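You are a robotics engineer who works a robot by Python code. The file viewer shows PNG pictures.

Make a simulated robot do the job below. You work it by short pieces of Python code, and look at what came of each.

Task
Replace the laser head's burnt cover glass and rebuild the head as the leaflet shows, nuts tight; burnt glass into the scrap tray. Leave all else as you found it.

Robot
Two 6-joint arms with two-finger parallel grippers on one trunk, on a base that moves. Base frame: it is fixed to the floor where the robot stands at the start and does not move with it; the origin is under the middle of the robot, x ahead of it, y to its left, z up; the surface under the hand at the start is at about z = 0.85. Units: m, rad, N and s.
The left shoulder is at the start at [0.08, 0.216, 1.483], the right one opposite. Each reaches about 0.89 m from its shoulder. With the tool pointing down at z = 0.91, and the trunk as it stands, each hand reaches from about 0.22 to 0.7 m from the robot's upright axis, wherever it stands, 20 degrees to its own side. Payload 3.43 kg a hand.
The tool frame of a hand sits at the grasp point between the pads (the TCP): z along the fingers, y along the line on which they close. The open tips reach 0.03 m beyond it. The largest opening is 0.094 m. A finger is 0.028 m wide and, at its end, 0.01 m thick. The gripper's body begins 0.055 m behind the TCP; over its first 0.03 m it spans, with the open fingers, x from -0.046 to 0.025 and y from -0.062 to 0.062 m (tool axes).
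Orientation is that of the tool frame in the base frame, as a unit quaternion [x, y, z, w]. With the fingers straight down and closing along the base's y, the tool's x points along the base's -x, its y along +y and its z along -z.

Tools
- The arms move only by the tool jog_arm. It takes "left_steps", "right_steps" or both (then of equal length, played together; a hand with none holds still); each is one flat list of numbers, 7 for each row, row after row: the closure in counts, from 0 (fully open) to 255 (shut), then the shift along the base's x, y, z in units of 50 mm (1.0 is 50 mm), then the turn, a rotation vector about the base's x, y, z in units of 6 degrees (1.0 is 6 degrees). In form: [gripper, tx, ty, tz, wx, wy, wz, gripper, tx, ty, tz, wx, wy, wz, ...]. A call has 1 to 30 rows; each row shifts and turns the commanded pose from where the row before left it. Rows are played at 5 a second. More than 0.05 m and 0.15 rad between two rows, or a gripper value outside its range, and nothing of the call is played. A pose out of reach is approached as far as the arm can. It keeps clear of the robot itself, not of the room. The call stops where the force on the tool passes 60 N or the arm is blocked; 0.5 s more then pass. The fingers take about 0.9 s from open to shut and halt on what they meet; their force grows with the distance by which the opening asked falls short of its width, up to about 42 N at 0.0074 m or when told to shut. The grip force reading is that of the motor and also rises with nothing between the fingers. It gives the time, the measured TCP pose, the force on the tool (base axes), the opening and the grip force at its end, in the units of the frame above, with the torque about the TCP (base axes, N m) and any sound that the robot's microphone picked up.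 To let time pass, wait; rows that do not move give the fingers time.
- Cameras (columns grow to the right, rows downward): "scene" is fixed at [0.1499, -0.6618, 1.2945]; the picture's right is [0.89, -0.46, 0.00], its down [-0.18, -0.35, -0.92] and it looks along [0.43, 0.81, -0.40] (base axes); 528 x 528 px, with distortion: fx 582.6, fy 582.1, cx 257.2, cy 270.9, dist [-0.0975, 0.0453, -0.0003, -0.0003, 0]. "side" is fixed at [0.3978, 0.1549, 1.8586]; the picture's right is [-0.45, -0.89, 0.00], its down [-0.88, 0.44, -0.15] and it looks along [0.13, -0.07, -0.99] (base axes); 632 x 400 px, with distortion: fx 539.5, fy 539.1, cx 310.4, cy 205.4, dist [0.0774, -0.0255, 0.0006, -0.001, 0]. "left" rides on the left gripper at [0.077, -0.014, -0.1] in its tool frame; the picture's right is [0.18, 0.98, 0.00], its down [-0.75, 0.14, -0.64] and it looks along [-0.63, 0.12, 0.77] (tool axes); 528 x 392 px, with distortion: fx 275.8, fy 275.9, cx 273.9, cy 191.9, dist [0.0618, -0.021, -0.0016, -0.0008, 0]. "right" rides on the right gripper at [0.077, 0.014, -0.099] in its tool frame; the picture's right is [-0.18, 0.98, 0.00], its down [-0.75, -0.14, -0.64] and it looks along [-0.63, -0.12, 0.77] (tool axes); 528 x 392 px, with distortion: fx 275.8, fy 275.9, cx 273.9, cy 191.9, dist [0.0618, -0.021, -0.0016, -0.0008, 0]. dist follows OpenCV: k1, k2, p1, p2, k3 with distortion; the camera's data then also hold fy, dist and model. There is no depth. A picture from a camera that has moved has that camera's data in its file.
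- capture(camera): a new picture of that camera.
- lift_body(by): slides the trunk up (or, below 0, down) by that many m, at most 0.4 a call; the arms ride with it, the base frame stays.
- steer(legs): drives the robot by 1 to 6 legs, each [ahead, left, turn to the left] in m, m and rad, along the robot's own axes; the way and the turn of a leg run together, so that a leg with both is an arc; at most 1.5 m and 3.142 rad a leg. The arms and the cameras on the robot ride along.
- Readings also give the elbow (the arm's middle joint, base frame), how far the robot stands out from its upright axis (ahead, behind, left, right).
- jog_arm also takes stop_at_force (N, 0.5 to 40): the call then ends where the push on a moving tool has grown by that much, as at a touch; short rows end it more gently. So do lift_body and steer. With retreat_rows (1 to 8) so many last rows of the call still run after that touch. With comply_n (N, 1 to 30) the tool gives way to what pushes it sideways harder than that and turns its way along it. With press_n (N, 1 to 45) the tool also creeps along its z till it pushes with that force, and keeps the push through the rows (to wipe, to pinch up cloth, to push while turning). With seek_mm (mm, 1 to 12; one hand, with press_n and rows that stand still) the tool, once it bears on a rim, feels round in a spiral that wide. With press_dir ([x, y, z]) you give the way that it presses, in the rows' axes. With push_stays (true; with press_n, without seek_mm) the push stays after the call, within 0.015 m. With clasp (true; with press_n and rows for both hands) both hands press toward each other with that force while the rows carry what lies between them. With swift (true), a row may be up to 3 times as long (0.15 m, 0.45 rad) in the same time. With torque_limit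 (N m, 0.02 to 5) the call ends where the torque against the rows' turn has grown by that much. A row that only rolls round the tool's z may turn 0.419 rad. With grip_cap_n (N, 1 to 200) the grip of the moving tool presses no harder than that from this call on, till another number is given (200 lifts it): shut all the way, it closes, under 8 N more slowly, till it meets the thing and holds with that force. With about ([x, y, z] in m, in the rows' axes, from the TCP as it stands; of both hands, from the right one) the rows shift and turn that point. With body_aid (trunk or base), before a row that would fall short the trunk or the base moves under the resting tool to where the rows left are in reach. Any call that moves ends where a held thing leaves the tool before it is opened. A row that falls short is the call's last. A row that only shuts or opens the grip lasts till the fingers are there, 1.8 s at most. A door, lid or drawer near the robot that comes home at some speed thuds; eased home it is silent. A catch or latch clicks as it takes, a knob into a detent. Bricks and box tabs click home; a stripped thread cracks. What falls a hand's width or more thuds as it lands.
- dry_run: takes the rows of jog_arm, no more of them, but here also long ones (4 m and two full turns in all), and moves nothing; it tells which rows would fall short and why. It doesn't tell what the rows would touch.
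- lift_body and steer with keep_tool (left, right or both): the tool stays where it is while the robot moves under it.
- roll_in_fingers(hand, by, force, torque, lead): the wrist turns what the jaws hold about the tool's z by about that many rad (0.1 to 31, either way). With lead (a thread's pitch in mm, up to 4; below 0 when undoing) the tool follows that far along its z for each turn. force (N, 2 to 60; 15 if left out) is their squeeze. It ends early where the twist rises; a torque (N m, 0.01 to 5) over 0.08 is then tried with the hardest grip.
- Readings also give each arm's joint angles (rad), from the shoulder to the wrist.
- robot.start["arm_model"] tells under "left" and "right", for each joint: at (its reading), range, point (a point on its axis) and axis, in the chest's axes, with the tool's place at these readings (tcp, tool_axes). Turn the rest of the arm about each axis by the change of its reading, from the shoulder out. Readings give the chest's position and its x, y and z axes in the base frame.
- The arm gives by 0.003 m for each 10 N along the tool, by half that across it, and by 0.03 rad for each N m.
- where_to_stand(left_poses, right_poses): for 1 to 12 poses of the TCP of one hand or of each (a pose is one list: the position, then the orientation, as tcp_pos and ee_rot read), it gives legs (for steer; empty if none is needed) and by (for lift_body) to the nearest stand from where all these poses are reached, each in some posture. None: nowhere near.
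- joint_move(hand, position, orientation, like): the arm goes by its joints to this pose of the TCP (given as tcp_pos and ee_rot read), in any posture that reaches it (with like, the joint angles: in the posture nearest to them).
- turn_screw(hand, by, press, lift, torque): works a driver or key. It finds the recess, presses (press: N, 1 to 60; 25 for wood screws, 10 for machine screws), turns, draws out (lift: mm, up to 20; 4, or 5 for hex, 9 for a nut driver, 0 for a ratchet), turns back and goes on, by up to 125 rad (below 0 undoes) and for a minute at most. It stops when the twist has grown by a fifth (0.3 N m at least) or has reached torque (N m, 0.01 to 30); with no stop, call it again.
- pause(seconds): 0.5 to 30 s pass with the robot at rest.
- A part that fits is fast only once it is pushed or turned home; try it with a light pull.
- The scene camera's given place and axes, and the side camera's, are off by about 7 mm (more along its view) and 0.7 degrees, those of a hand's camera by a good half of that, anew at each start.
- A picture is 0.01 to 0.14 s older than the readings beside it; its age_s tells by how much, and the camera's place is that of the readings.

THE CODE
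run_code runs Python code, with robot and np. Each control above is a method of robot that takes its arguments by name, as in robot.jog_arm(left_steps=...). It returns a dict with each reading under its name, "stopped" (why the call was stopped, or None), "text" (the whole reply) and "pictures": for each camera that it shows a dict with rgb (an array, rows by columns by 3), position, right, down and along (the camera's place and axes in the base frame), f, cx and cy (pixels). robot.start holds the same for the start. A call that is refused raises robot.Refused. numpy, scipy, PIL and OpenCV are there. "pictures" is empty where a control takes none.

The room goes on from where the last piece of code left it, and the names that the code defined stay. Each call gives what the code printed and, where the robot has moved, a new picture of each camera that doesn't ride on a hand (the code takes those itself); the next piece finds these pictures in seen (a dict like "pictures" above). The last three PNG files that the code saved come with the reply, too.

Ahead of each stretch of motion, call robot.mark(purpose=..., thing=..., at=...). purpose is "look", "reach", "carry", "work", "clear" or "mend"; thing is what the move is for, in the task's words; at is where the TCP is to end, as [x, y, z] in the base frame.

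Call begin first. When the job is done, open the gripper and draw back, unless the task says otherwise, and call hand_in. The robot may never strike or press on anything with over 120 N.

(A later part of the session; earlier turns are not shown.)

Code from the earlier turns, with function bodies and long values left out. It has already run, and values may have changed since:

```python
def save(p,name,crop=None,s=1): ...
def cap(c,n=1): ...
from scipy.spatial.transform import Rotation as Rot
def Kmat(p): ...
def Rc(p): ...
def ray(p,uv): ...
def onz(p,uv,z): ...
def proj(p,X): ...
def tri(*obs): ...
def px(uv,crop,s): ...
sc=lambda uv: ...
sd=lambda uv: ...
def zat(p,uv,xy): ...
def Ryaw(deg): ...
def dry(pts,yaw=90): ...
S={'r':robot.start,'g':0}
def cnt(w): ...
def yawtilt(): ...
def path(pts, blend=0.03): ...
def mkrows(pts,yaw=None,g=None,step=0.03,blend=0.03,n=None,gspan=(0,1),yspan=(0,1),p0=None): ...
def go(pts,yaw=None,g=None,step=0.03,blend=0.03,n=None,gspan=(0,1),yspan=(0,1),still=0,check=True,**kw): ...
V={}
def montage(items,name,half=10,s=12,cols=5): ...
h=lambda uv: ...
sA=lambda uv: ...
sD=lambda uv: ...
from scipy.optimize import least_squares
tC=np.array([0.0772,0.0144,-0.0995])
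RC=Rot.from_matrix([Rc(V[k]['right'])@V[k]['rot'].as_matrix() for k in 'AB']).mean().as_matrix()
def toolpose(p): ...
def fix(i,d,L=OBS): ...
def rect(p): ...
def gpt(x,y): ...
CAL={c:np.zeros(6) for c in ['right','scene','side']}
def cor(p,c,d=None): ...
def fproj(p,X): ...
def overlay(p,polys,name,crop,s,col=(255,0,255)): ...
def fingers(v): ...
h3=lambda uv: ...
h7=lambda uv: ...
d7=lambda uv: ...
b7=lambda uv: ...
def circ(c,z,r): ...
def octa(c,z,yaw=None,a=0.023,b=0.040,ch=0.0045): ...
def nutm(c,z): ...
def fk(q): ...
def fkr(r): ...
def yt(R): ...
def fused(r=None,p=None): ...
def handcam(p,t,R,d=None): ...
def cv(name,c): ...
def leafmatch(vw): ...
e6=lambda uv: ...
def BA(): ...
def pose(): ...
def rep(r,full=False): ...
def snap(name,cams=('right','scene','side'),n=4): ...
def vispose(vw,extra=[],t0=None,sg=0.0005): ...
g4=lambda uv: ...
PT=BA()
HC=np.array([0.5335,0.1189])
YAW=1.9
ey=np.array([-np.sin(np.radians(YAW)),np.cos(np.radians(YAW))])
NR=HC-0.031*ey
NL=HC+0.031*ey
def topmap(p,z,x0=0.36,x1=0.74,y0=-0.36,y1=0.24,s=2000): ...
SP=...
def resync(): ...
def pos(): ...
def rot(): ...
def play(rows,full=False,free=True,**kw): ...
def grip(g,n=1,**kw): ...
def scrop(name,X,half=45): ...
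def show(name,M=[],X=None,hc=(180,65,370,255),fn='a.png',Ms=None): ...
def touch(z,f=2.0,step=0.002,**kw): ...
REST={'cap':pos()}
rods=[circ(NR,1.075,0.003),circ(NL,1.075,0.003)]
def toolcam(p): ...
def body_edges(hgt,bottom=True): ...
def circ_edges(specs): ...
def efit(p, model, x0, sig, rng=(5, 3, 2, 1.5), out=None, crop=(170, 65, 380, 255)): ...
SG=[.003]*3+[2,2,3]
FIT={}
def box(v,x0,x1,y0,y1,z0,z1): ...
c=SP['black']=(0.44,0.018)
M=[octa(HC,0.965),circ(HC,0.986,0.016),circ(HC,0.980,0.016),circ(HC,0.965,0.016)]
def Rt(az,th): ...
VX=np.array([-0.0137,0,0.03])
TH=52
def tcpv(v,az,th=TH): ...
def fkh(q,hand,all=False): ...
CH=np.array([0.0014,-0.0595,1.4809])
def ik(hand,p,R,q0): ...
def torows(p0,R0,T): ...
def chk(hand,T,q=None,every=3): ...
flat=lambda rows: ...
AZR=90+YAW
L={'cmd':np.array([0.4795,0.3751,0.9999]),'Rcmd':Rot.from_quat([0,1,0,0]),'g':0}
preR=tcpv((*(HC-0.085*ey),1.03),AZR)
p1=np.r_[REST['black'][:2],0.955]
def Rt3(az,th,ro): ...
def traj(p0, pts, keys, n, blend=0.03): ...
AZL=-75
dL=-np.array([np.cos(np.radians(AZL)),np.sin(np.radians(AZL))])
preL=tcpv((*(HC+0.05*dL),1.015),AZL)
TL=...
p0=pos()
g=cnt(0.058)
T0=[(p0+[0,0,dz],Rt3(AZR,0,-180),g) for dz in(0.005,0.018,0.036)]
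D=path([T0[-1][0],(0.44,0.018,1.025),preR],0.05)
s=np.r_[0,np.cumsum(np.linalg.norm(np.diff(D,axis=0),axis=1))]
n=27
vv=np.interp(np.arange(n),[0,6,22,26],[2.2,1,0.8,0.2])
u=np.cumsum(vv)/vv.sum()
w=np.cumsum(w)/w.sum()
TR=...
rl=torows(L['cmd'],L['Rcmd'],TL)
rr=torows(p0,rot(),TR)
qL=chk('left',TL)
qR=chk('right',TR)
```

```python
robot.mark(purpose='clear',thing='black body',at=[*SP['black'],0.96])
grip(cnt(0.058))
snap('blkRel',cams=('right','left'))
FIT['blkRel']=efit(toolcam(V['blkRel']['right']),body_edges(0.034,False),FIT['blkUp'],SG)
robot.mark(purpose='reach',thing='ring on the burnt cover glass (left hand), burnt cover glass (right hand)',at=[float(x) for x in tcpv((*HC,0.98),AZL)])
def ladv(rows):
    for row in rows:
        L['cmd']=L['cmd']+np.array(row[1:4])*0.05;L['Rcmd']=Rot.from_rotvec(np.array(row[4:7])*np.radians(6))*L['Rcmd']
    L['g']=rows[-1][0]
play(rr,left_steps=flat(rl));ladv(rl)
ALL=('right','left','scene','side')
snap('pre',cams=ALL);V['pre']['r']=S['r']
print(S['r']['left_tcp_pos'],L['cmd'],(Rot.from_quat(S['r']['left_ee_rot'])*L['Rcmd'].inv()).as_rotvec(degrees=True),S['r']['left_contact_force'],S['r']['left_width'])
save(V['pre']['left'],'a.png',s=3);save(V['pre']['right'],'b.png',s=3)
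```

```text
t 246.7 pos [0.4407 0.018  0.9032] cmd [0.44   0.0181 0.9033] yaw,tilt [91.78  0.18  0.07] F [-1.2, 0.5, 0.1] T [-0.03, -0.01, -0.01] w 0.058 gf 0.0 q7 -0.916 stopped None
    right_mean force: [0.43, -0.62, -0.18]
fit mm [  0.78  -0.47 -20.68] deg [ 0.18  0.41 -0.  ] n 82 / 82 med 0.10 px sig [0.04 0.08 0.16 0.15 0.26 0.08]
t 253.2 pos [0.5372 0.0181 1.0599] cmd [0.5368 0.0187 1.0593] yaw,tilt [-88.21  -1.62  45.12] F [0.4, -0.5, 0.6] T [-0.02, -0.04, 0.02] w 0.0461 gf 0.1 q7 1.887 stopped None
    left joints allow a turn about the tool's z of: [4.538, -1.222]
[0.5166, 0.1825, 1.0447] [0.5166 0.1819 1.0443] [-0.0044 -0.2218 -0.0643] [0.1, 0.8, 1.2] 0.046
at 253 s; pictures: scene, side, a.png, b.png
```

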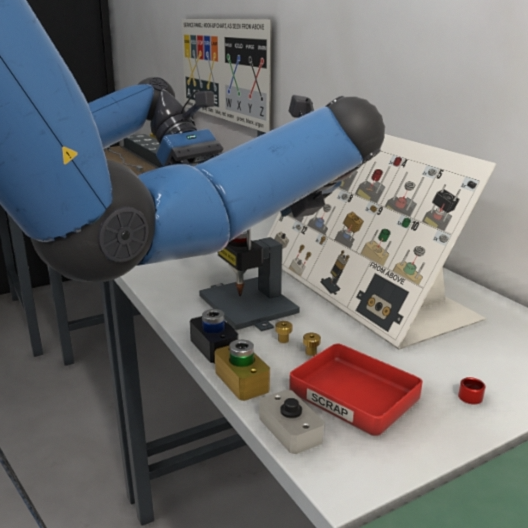

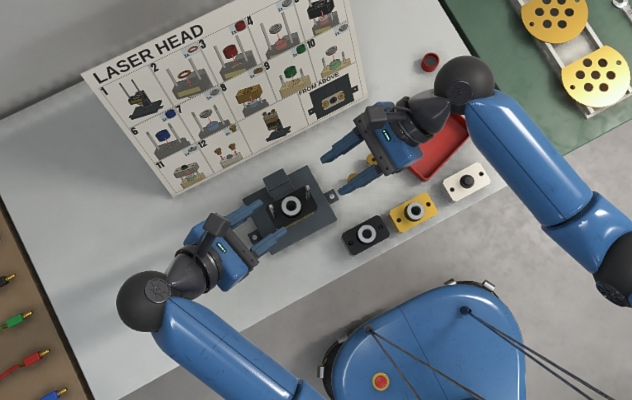

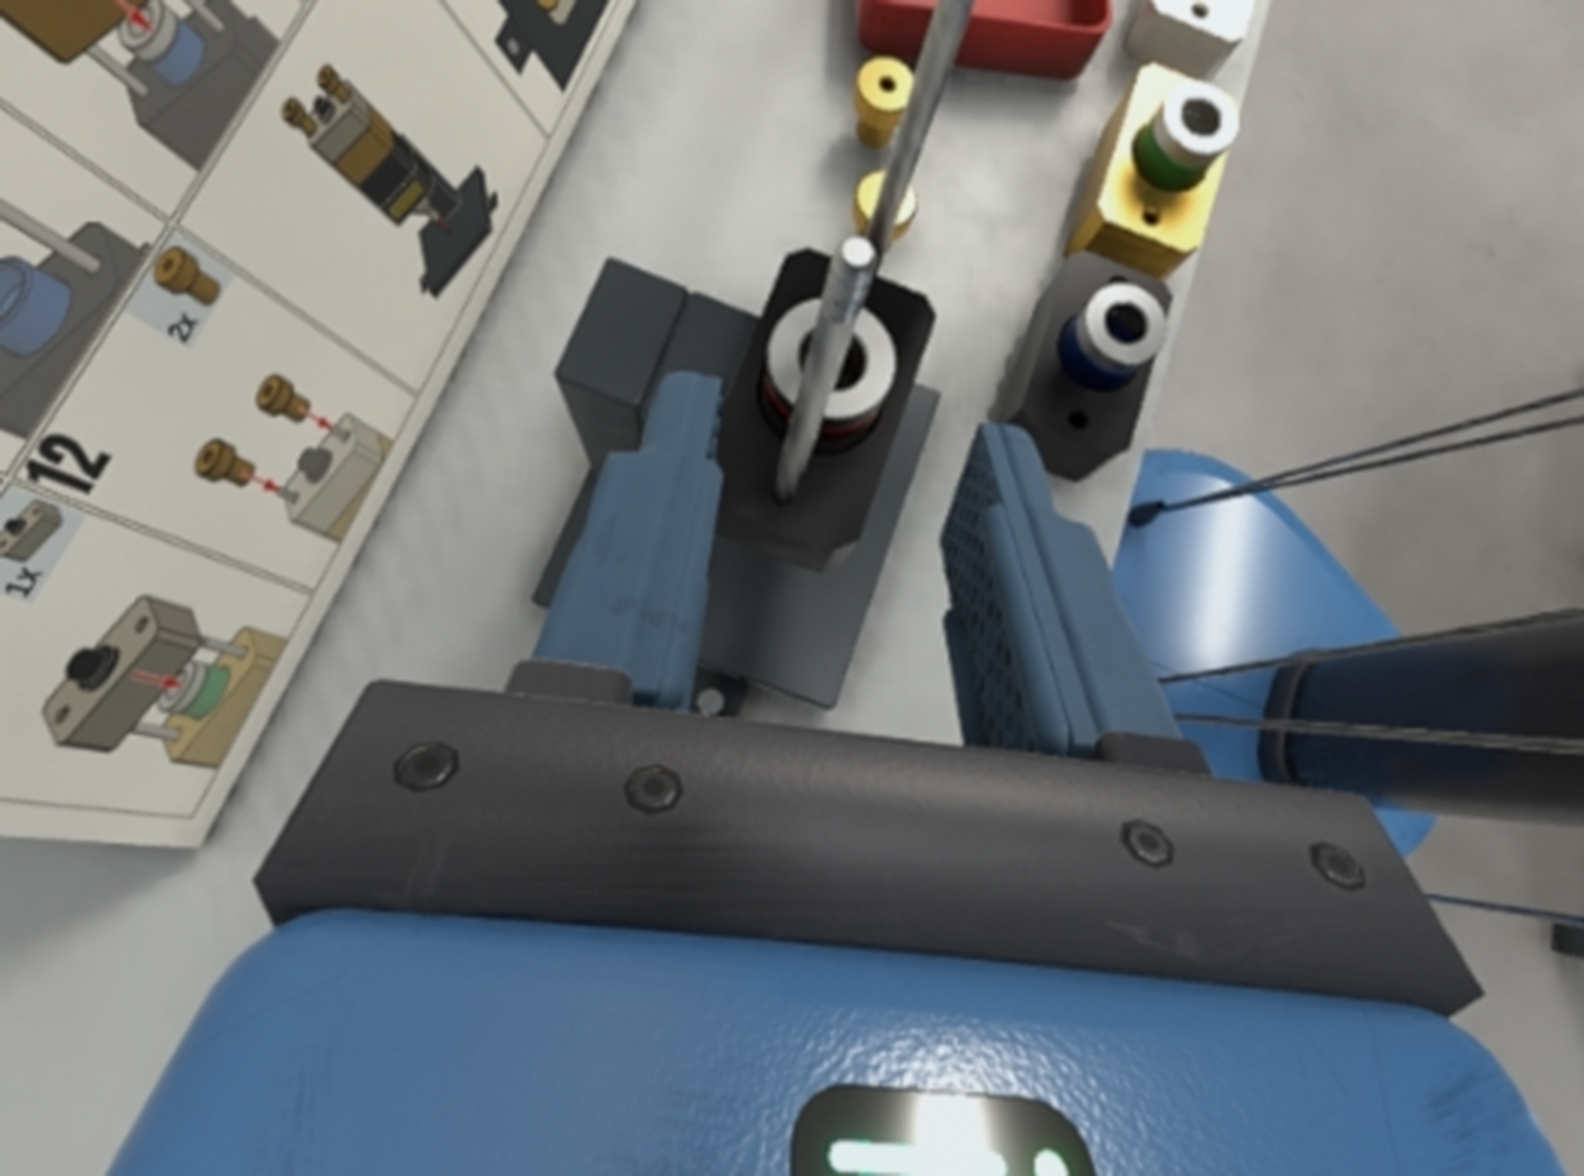

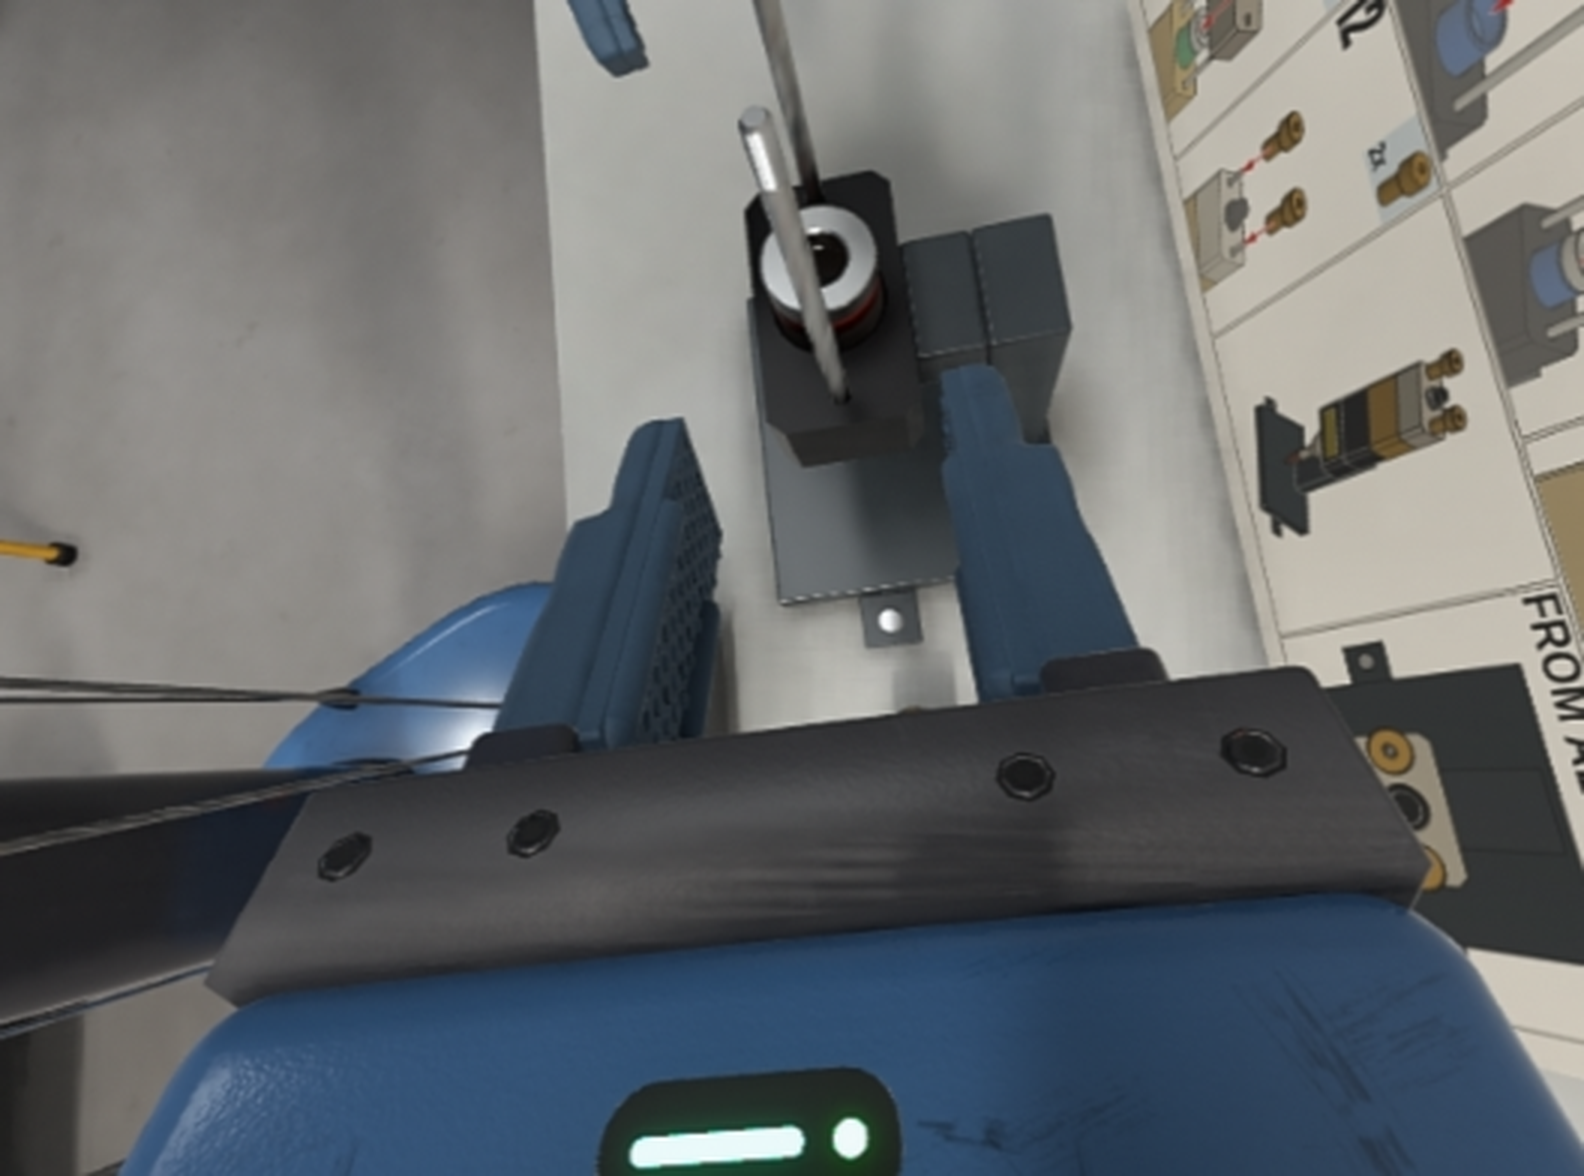

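```python
t3=lambda uv:px(uv,(0,0),3)
def leafmatch_p(p,thr=0.93):
    V['_']={'right':p};return [(PT[a[0]],a[3]) for a in leafmatch('_') if a[0] in PT]
tCL=tC*[1,-1,1];RCL=np.diag([-1,1,1])@RC@np.diag([1,-1,1])
def lcam(p,t,R,d=None):
    q=dict(p);q['position']=t+R@tCL;q['right'],q['down'],q['along']=RCL@R.T;return cor(q,'left',d)
def lfused(r,p):
    R=Rc(p).T@RCL;t=np.array(p['position'])-R@tCL;T,R2=fkh(r['left_joint angles'],'left');Cx=np.array(r['chest axes']).T
    return 0.38*t+0.38*np.array(r['left_tcp_pos'])+0.24*(np.array(r['chest position'])+Cx@T),Rot.from_matrix([R,Cx@R2,Rot.from_quat(r['left_ee_rot']).as_matrix()]).mean().as_matrix()
p=V['pre']['left'];tl,Rl=lfused(V['pre']['r'],p);print(tl,L['cmd']);tl=(tl+L['cmd'])/2
w=0.046/2+0.0009
TF=[((0.0244,y,-0.0641),t3(uv),0.4) for y,uv in((-.0392,(426,766)),(-.0215,(653,789)),(.0215,(1148,843)),(.0392,(1337,865)))]+[((.0134,-w,.03),t3((722,378)),0.8),((.0134,w,.03),t3((980,424)),0.8),((-.0134,w,.03),t3((940,543)),0.8)]
WF=[(PT[k],t3(uv),0.6) for k,uv in(('postFR',(608,257)),('postFL',(555,374)),('pNL',(834,704)),('boltL',(709,702)),('pNR',(940,392)))]+[(np.r_[NL,1.0748],t3((856,251)),1.0),(np.r_[HC,0.986],t3((832,357)),0.7)]+[(a,b,0.3) for a,b in leafmatch_p(p)]
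pA=V['A']['left'];tA,RA=lfused(robot.start,pA);WA=[(PT['boltL'],h((157,208)),0.8),(PT['pNL'],h((84,98)),1.5)]+[(a,b,0.4) for a,b in leafmatch_p(pA)]
print(len(WF),len(WA))
def f(x):
    t=tl+x[6:9];R=Rot.from_rotvec(x[9:12]).as_matrix()@Rl;c=lcam(p,t,R,x[:6]);cA=lcam(pA,tA+x[12:15],Rot.from_rotvec(x[15:18]).as_matrix()@RA,x[:6])
    return np.concatenate([(fproj(c,t+R@np.array(X))[0]-uv)/s for X,uv,s in TF]+[(fproj(c,X)[0]-uv)/s for X,uv,s in WF]+[(fproj(cA,X)[0]-uv)/s for X,uv,s in WA]+[x[:3]/0.005,x[3:6]/0.007,x[6:9]/0.0005,x[9:12]/0.0012,x[12:15]/0.0005,x[15:]/0.0012])
r=least_squares(f,np.zeros(18),loss='soft_l1',x_scale=0.001);CAL['left']=r.x[:6];print(r.x,r.fun[:28].round(1),r.fun.std())
tl2=tl+r.x[6:9];Rl2=Rot.from_rotvec(r.x[9:12]).as_matrix()@Rl;print('left at',tl2,'cmd',L['cmd'],(Rot.from_matrix(Rl2)*L['Rcmd'].inv()).as_rotvec(degrees=True))
vispose('pre',[(PT['bolt'],t3((890,620))),(PT['pNR'],t3((779,600))),(PT['postFR'],t3((1072,325))),(PT['postFL'],t3((1049,212))),(np.r_[NR,1.0748],t3((753,117)))],t0=(S['cmd']+S['t'])/2)
M=[octa(HC,0.965,ch=0.005),circ(HC,0.986,0.016),circ(HC,0.979,0.016),circ(HC,0.965,0.016)]+rods
a=overlay(lcam(p,tl2,Rl2),M,None,(225,70,335,200),7);b=overlay(cv('pre','right'),M,None,(225,30,335,160),7)
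save((255*(np.hstack([a,b])/255.)**0.7).astype(np.uint8),'a.png')
```

```text
[0.5172 0.1826 1.044 ] [0.5166 0.1819 1.0443]
15 5
[-0.0025 -0.0011 -0.0087 -0.0015  0.0029 -0.0038 -0.0001  0.     -0.0006 -0.0001  0.0008 -0.0005 -0.0003 -0.0003  0.     -0.0001 -0.     -0.0008] [-0.1  0.5  0.4 -0.1 -0.4 -0.2  0.5  0.  -1.   0.8 -0.3 -0.5 -0.  -2.3  0.2 -0.9 -1.   0.5 -1.2  3.   0.7  0.3 -0.5  0.5 -0.2 -0.3 -0.1  0.4] 0.6708786096994221
left at [0.5168 0.1823 1.0435] cmd [0.5166 0.1819 1.0443] [ 0.0072 -0.1472 -0.1065]
vis pre 12 [0.5379 0.0175 1.0595] [-88.26  -1.6   45.08] sig [0.0002 0.0003 0.0003] rms 1.09
at 253 s; pictures: a.png
```

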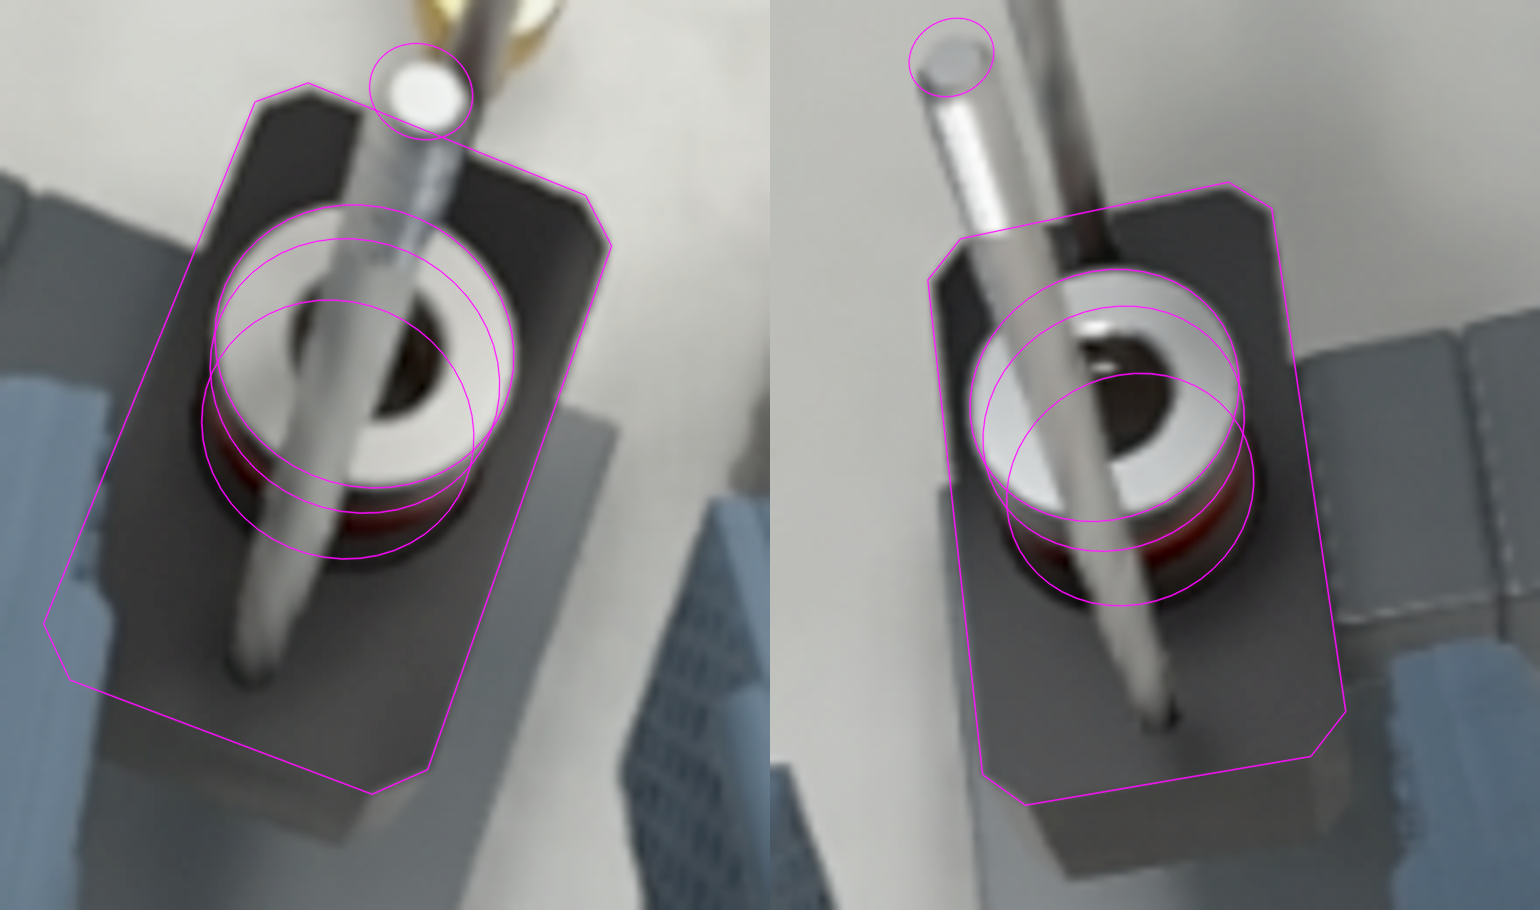

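```python
L['cmd']=(L['cmd']+2*tl2)/3
S['cmd']=(S['cmd']+V['pre']['t2'])/2
def lplay(rows,**kw):
    r=robot.jog_arm(left_steps=flat(rows),**kw);ladv(rows);S['r']=r
    t,R=lfused(r,robot.capture(camera='left')['pictures']['left']);L['t'],L['R']=t,R
    print('L t',r['time_s'],'pos',t,'cmd',L['cmd'],'dR',(Rot.from_matrix(R)*L['Rcmd'].inv()).as_rotvec(degrees=True).round(2),'F',r['left_contact_force'],r.get('left_mean force'),'w',r['left_width'],'gf',r['left_grip_force'],'stopped',r['stopped'])
    for l in r['text'].splitlines():
        if not l.startswith(('time_s','left','right','trunk travel','robot x','stands out','chest','stopped')): print('   ',l)
    return r
def lgo(pts,n,az=(AZL,AZL),g=None,blend=0.03,afrom=0,**kw):
    g=L['g'] if g is None else g
    rows=torows(L['cmd'],L['Rcmd'],traj(L['cmd'],pts,[(0,az[0],TH,0,L['g']),(afrom+1e-6,az[0],TH,0,L['g']),(1,az[1],TH,0,g)],n,blend))
    t=robot.dry_run(left_steps=flat(rows))['text']
    if 'would fall short' in t: print(t); raise RuntimeError('short')
    return lplay(rows,**kw)
def lsnap(name):
    snap(name,cams=ALL);v=V[name];p=v['left'];t0=(L['t']+L['cmd'])/2;R0=L['R'];o=leafmatch_p(p)
    v['tl'],v['Rl']=t0,R0
    if len(o)>2:
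        X=np.array([a[0] for a in o]);uv=np.array([a[1] for a in o])
        f=lambda x:np.r_[((fproj(lcam(p,t0+x[:3],Rot.from_rotvec(x[3:]).as_matrix()@R0),X)-uv)/0.25).ravel(),x[:3]/0.0005,x[3:]/0.0012]
        r=least_squares(f,np.zeros(6),loss='soft_l1',x_scale=0.001);v['tl']=t0+r.x[:3];v['Rl']=Rot.from_rotvec(r.x[3:]).as_matrix()@R0
    print('left vis',len(o),v['tl'],'vertex',v['tl']+v['Rl']@VX);return lcam(p,v['tl'],v['Rl'])
lgo([tcpv((*(HC-0.0007*dL),0.9803),AZL)],12,g=cnt(0.042),stop_at_force=4)
cl=lsnap('ring0')
def lfing(name,w):
    v=V[name];return [np.array([[-.0137,s*w,0],[-.0137,s*w,.03],[.0137,s*w,.03]])@v['Rl'].T+v['tl'] for s in(1,-1)]
gam=lambda a,g=0.7:(255*(a/255.)**g).astype(np.uint8)
M=[circ(HC,0.986,0.016),circ(HC,0.979,0.016)]+lfing('ring0',0.0219)
save(gam(np.hstack([overlay(cl,M,None,(215,110,345,250),6),overlay(cv('pre','right')|{'rgb':V['ring0']['right']['rgb']},M,None,(210,0,340,140),6)])),'a.png')
overlay(cv('ring0','side'),[],'b.png',(205,160,335,280),7)
```

```text
max step 0.006 m, 0.000 rad
L t 256.2 pos [0.5305 0.1331 1.0095] cmd [0.5297 0.1329 1.0096] dR [-0.05 -0.16 -0.22] F [0.1, -0.1, 0.2] None w 0.0428 gf 0.1 stopped None
left vis 6 [0.5301 0.1336 1.0094] vertex [0.534  0.1189 0.9801]
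at 256 s; pictures: scene, side, a.png, b.png
```

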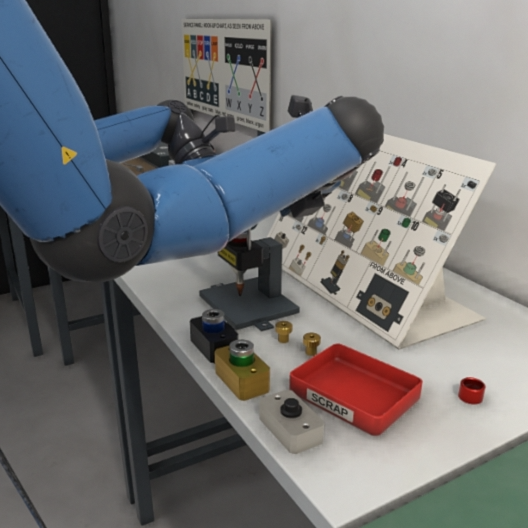

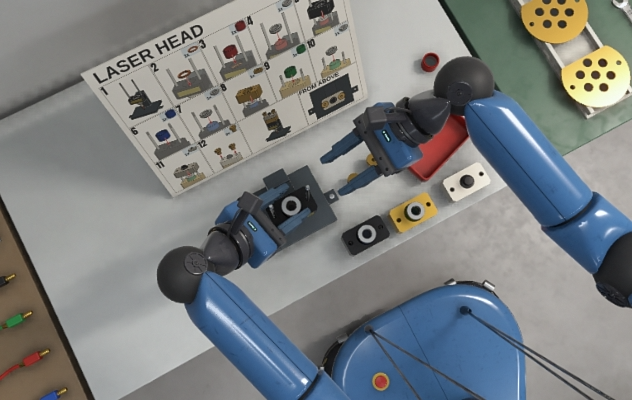

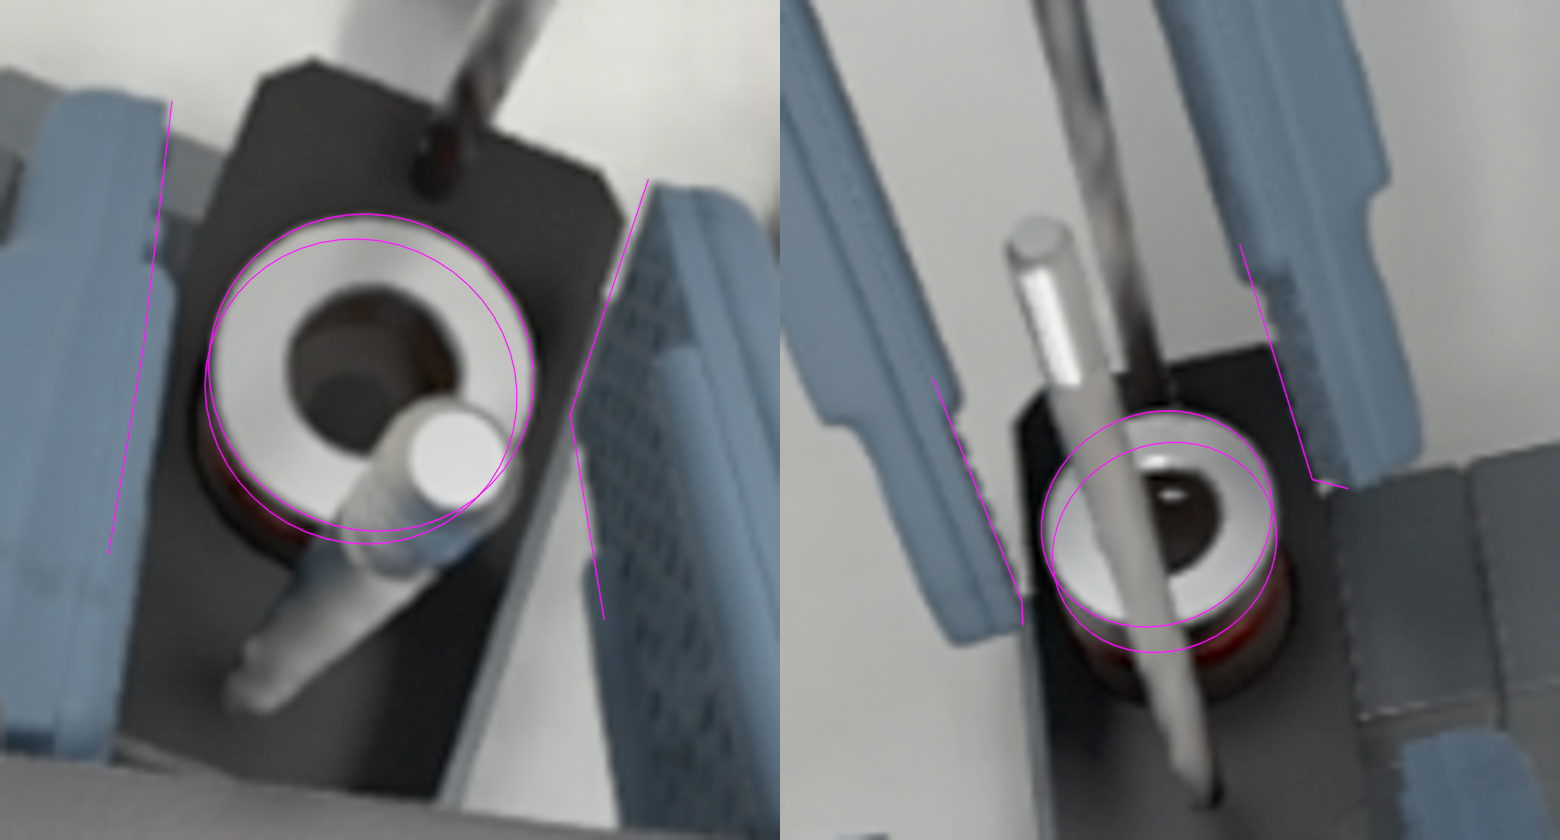

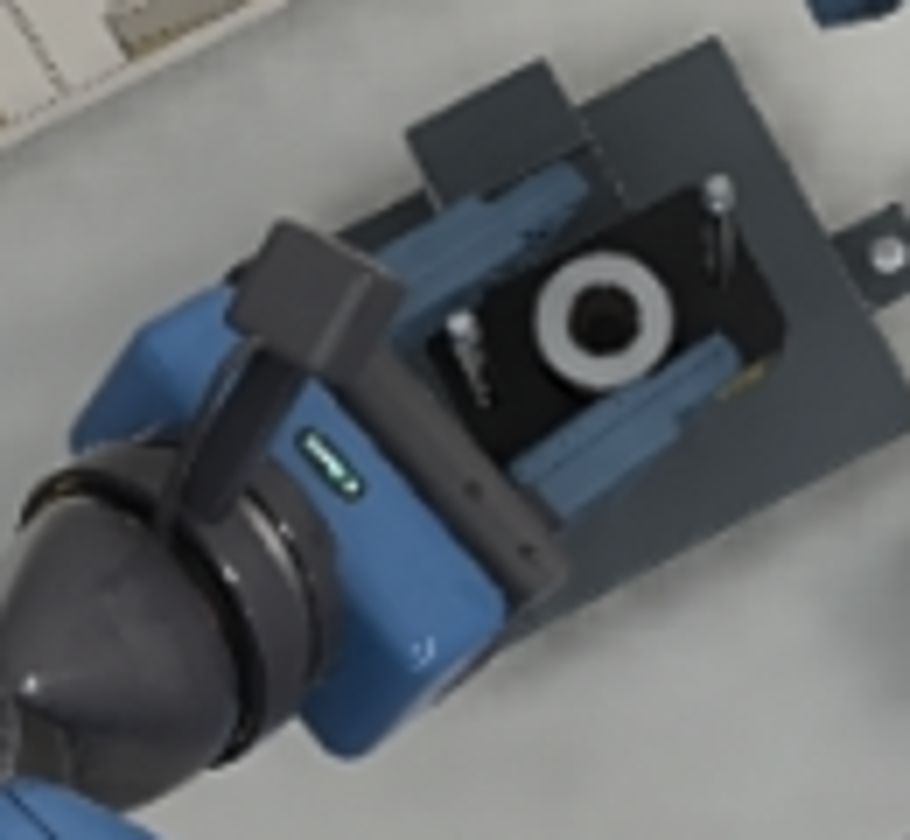

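```python
lplay([[255,0,0,0,0,0,0]],grip_cap_n=12)
cl=lsnap('ringG');RINGCMD=L['cmd'].copy()
def ltoolcam(p): return lcam(p,-Rt(AZL,TH).apply(VX),Rt(AZL,TH).as_matrix())  # origin at the pad's corner, axes like the base
robot.mark(purpose='carry',thing='ring, held aside',at=[float(x) for x in tcpv((0.51,0.22,1.085),-60)])
lgo([L['cmd']+[0,0,0.018]],5,stop_at_force=8)
cl2=lsnap('ringUp')
a=[overlay(cl,[circ(HC,0.986,0.016)],None,(215,110,345,250),5),overlay(cl2,[circ(HC,1.004,0.016)],None,(215,110,345,250),5),overlay(cv('pre','right')|{'rgb':V['ringUp']['right']['rgb']},[circ(HC,1.004,0.016)],None,(210,0,340,140),5)]
save(gam(np.hstack(a)),'a.png')
```

```text
L t 257.7 pos [0.5314 0.1338 1.0099] cmd [0.5297 0.1329 1.0096] dR [-0.04 -0.03 -0.2 ] F [0.0, 0.6, -0.1] [-0.09, 0.13, -0.04] w 0.0309 gf 10.7 stopped None
left vis 6 [0.5311 0.1334 1.0097] vertex [0.535  0.1187 0.9805]
max step 0.004 m, 0.000 rad
L t 259.2 pos [0.5312 0.1338 1.0281] cmd [0.5297 0.1329 1.0276] dR [-0.03 -0.06 -0.17] F [-0.1, -0.5, -0.5] None w 0.0308 gf 10.5 stopped None
left vis 8 [0.5304 0.1335 1.0277] vertex [0.5343 0.1188 0.9984]
at 259 s; pictures: scene, side, a.png
```

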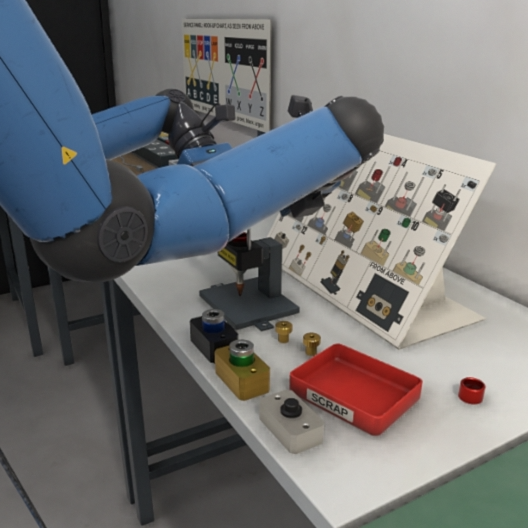

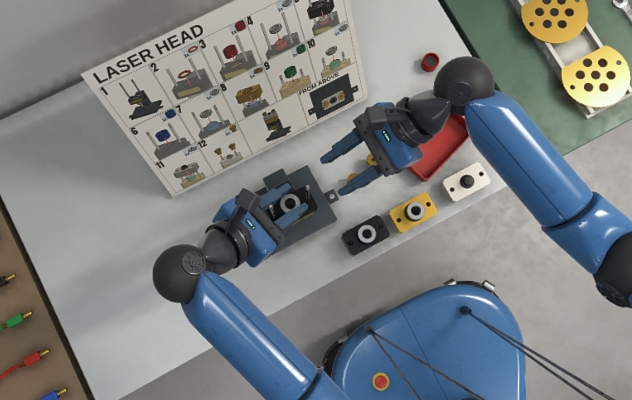

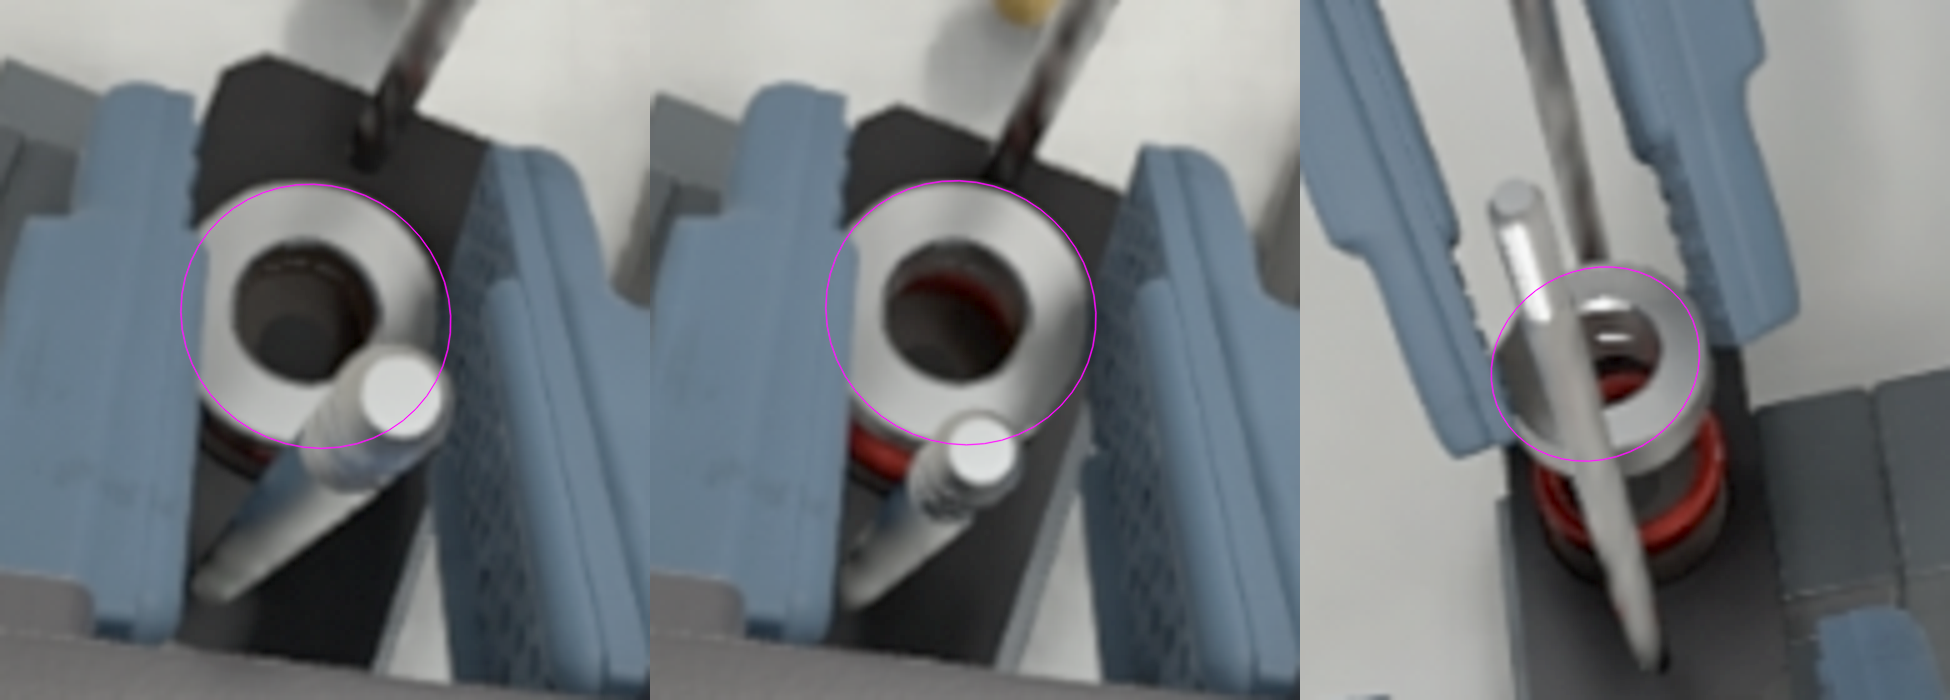

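```python
L['cmd']=L['cmd']+[0.0007,0.0006,0.0001];RINGCMD=RINGCMD+[0.0007,0.0006,0.0001]
LWAIT=tcpv((0.505,0.225,1.10),-68)
lgo([np.r_[L['cmd'][:2],1.13],LWAIT],12,az=(AZL,-68),afrom=0.55,blend=0.018)
robot.mark(purpose='reach',thing='burnt cover glass',at=[float(x) for x in tcpv((*HC,0.968),AZR)])
def rgo(pts,n,az=(AZR,AZR),g=None,blend=0.03,aspan=(0,1),**kw):
    g=S['g'] if g is None else g;g0=S['g'];gi=lambda u:g0+(g-g0)*u
    rows=torows(pos(),rot(),traj(pos(),pts,[(0,az[0],TH,0,g0),(aspan[0]+1e-6,az[0],TH,0,gi(aspan[0])),(aspan[1]-1e-6,az[1],TH,0,gi(aspan[1])),(1,az[1],TH,0,g)],n,blend))
    t=robot.dry_run(right_steps=flat(rows))['text']
    if 'would fall short' in t: print(t); raise RuntimeError('short')
    return play(rows,**kw)
rgo([tcpv((*(HC-0.012*ey),0.980),AZR)],7,g=cnt(0.043))
snap('old00');vispose('old00',t0=(S['cmd']+S['t'])/2);S['cmd']=(S['cmd']+V['old00']['t2'])/2
rgo([tcpv((*(HC+0.0007*ey),0.968),AZR)],4,stop_at_force=4)
snap('old0',cams=ALL);vispose('old0',t0=(S['cmd']+S['t'])/2);print('vertex',V['old0']['t2']+V['old0']['R2']@VX)
M=[circ(HC,0.979,0.016),octa(HC,0.965,ch=0.005)]
save(gam(np.hstack([overlay(cv('old0','right'),m,None,(205,100,345,250),6) for m in([],M)])),'a.png')
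save(V['old0']['left'],'b.png',s=2)
```

```text
max step 0.020 m, 0.027 rad
L t 262.0 pos [0.4998 0.2394 1.1294] cmd [0.4993 0.2391 1.1293] dR [-0.02 -0.24 -0.05] F [0.5, -0.7, -0.3] None w 0.0308 gf 10.9 stopped None
max step 0.015 m, 0.001 rad
t 263.8 pos [0.5346 0.0925 1.0098] cmd [0.5344 0.0917 1.0093] yaw,tilt [-88.01  -1.76  45.12] F [0.8, 0.0, -0.4] T [0.04, 0.01, 0.01] w 0.0432 gf 0.1 q7 1.824 stopped None
vis old00 4 [0.5344 0.0919 1.0092] [-88.06  -1.76  45.11] sig [0.0003 0.0003 0.0004] rms 0.31
max step 0.005 m, 0.001 rad
t 265.0 pos [0.5352 0.1047 0.9966] cmd [0.534  0.1044 0.9973] yaw,tilt [-88.04  -1.79  45.1 ] F [0.4, 0.1, -0.3] T [0.0, -0.01, 0.0] w 0.0432 gf 0.0 q7 1.796 stopped None
vis old0 4 [0.5343 0.1039 0.9966] [-88.09  -1.79  45.09] sig [0.0003 0.0003 0.0004] rms 0.44
vertex [0.5336 0.1191 0.9673]
at 265 s; pictures: scene, side, a.png, b.png
```

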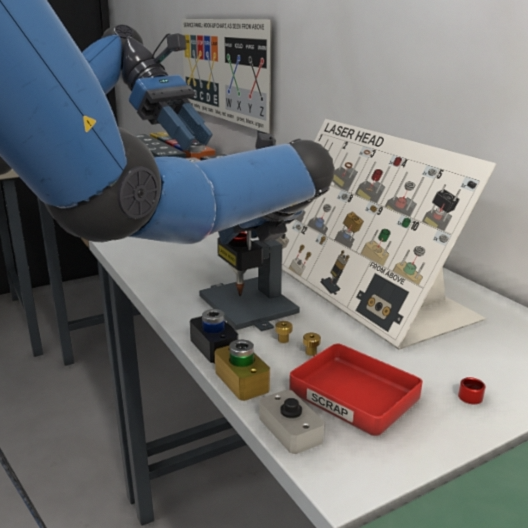

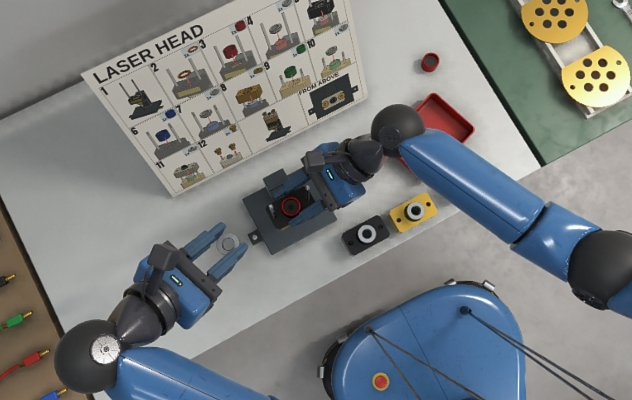

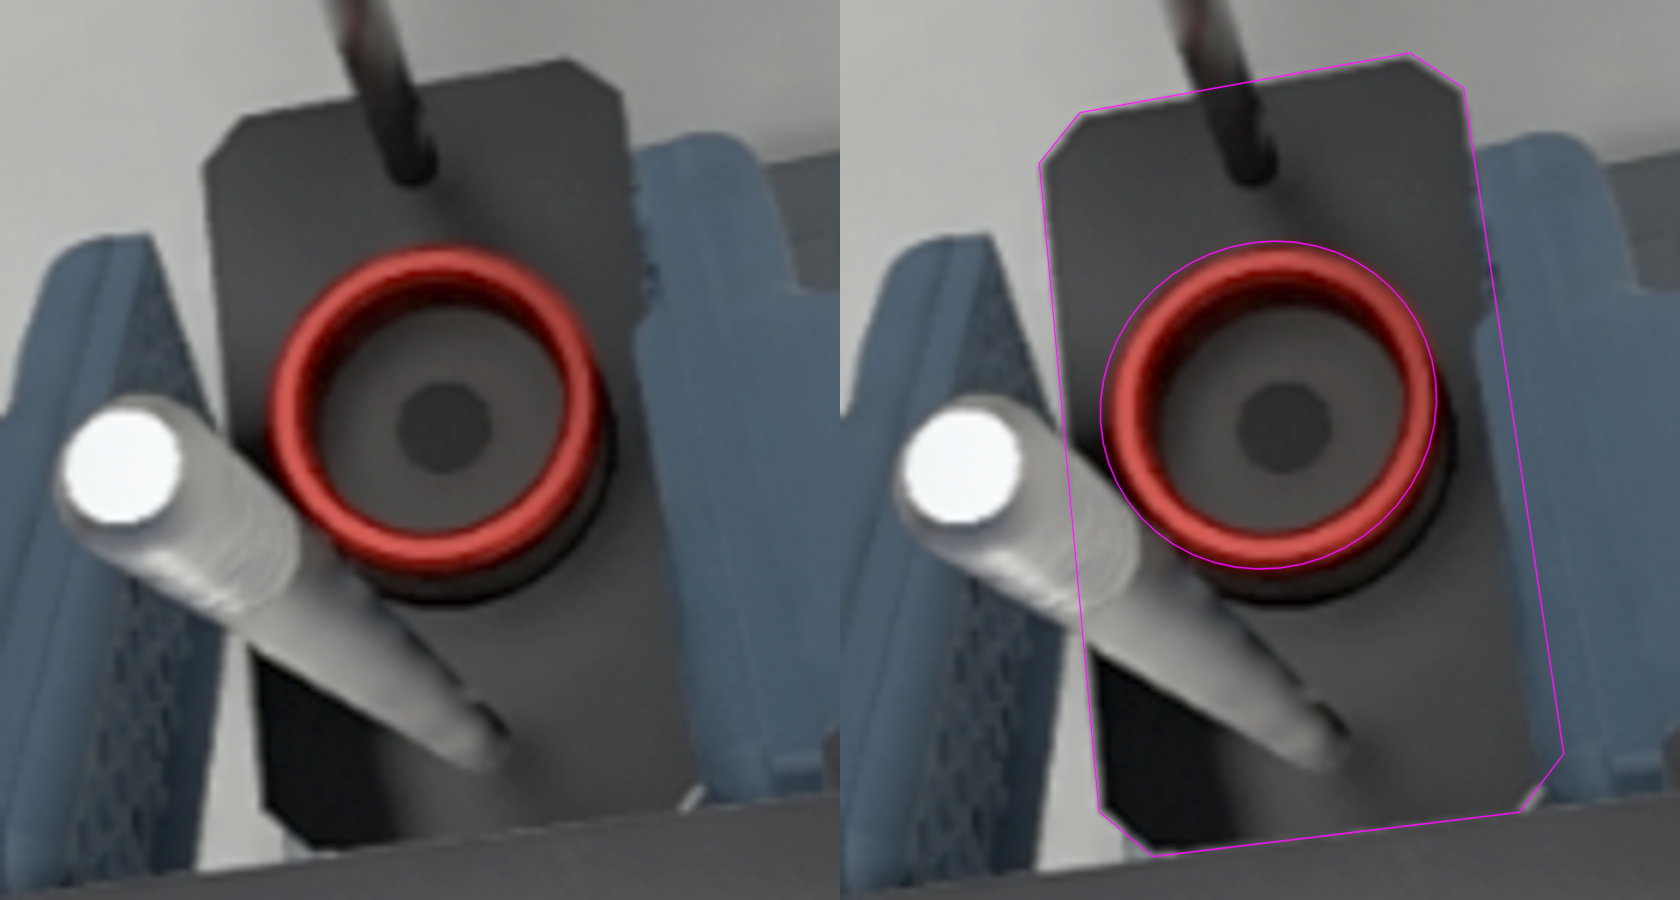

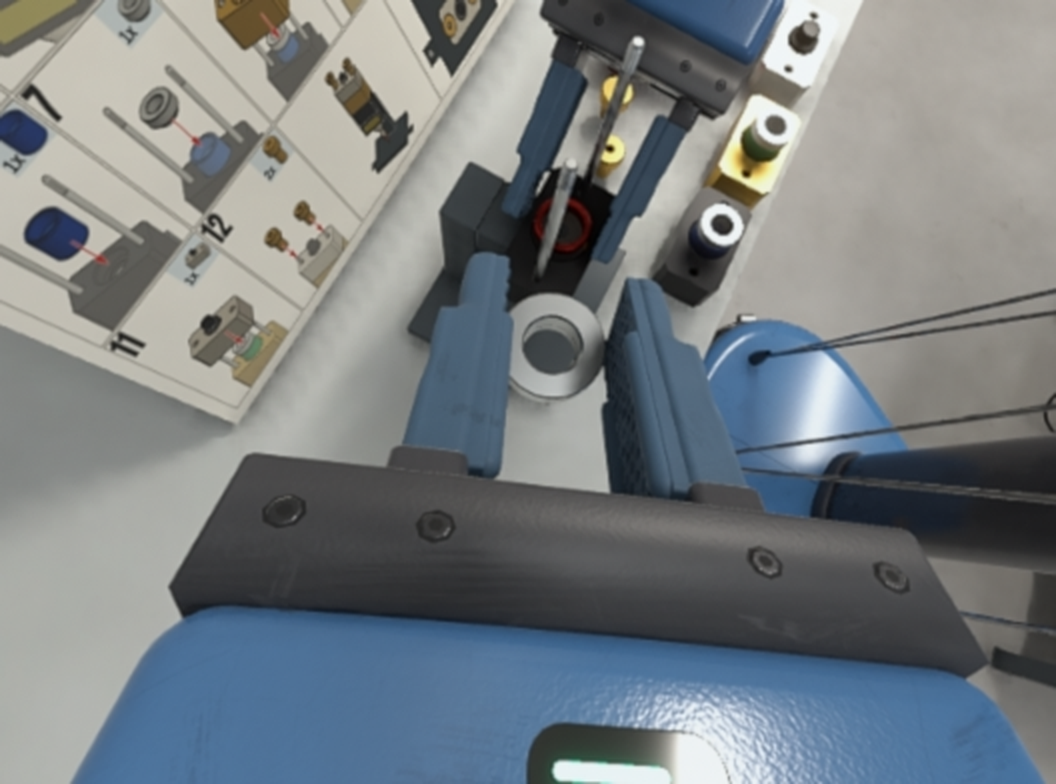

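```python
grip(255,grip_cap_n=12)
snap('oldG',cams=ALL);vispose('oldG',t0=(S['cmd']+S['t'])/2);OLDCMD=pos()
TRAY=np.array([0.556,-0.168])
robot.mark(purpose='carry',thing='burnt cover glass, into the scrap tray',at=[float(x) for x in tcpv((*TRAY,0.863),25)])
rgo([pos()+[0,0,0.014]],4,stop_at_force=8)
snap('oldUp0',cams=ALL)
rgo([np.r_[pos()[:2],1.127]],8)
snap('oldUp',cams=ALL);vispose('oldUp',t0=(S['cmd']+S['t'])/2)
save(gam(np.hstack([overlay(cv(k,'right'),[],None,(205,100,345,250),4) for k in('oldG','oldUp0','oldUp')])),'a.png')
save(gam(overlay(V['oldUp']['left'],[],None,(230,60,330,160),8),0.6),'b.png')
```

```text
t 266.4 pos [0.534  0.1051 0.9967] cmd [0.5343 0.1045 0.9971] yaw,tilt [-87.93  -1.17  44.98] F [-0.8, -0.2, 0.3] T [0.02, -0.01, 0.01] w 0.0314 gf 11.5 q7 1.808 stopped None
    right_mean force: [0.13, -0.04, 0.01]
vis oldG 4 [0.5341 0.1045 0.997 ] [-87.96  -1.15  44.98] sig [0.0003 0.0003 0.0004] rms 0.23
max step 0.004 m, 0.001 rad
t 267.6 pos [0.5344 0.1047 1.0122] cmd [0.5343 0.1045 1.0111] yaw,tilt [-87.87  -1.17  44.96] F [0.5, -0.4, -0.2] T [0.01, -0.01, 0.03] w 0.0314 gf 11.5 q7 1.847 stopped None
max step 0.017 m, 0.002 rad
t 269.6 pos [0.5341 0.1045 1.1268] cmd [0.5343 0.1045 1.127 ] yaw,tilt [-87.91  -1.19  44.98] F [-0.1, -0.2, -1.1] T [-0.01, 0.02, 0.01] w 0.0314 gf 11.7 q7 2.107 stopped None
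vis oldUp 11 [0.5348 0.1043 1.1267] [-87.97  -1.11  44.97] sig [0.0003 0.0003 0.0003] rms 0.43
at 270 s; pictures: scene, side, a.png, b.png
```

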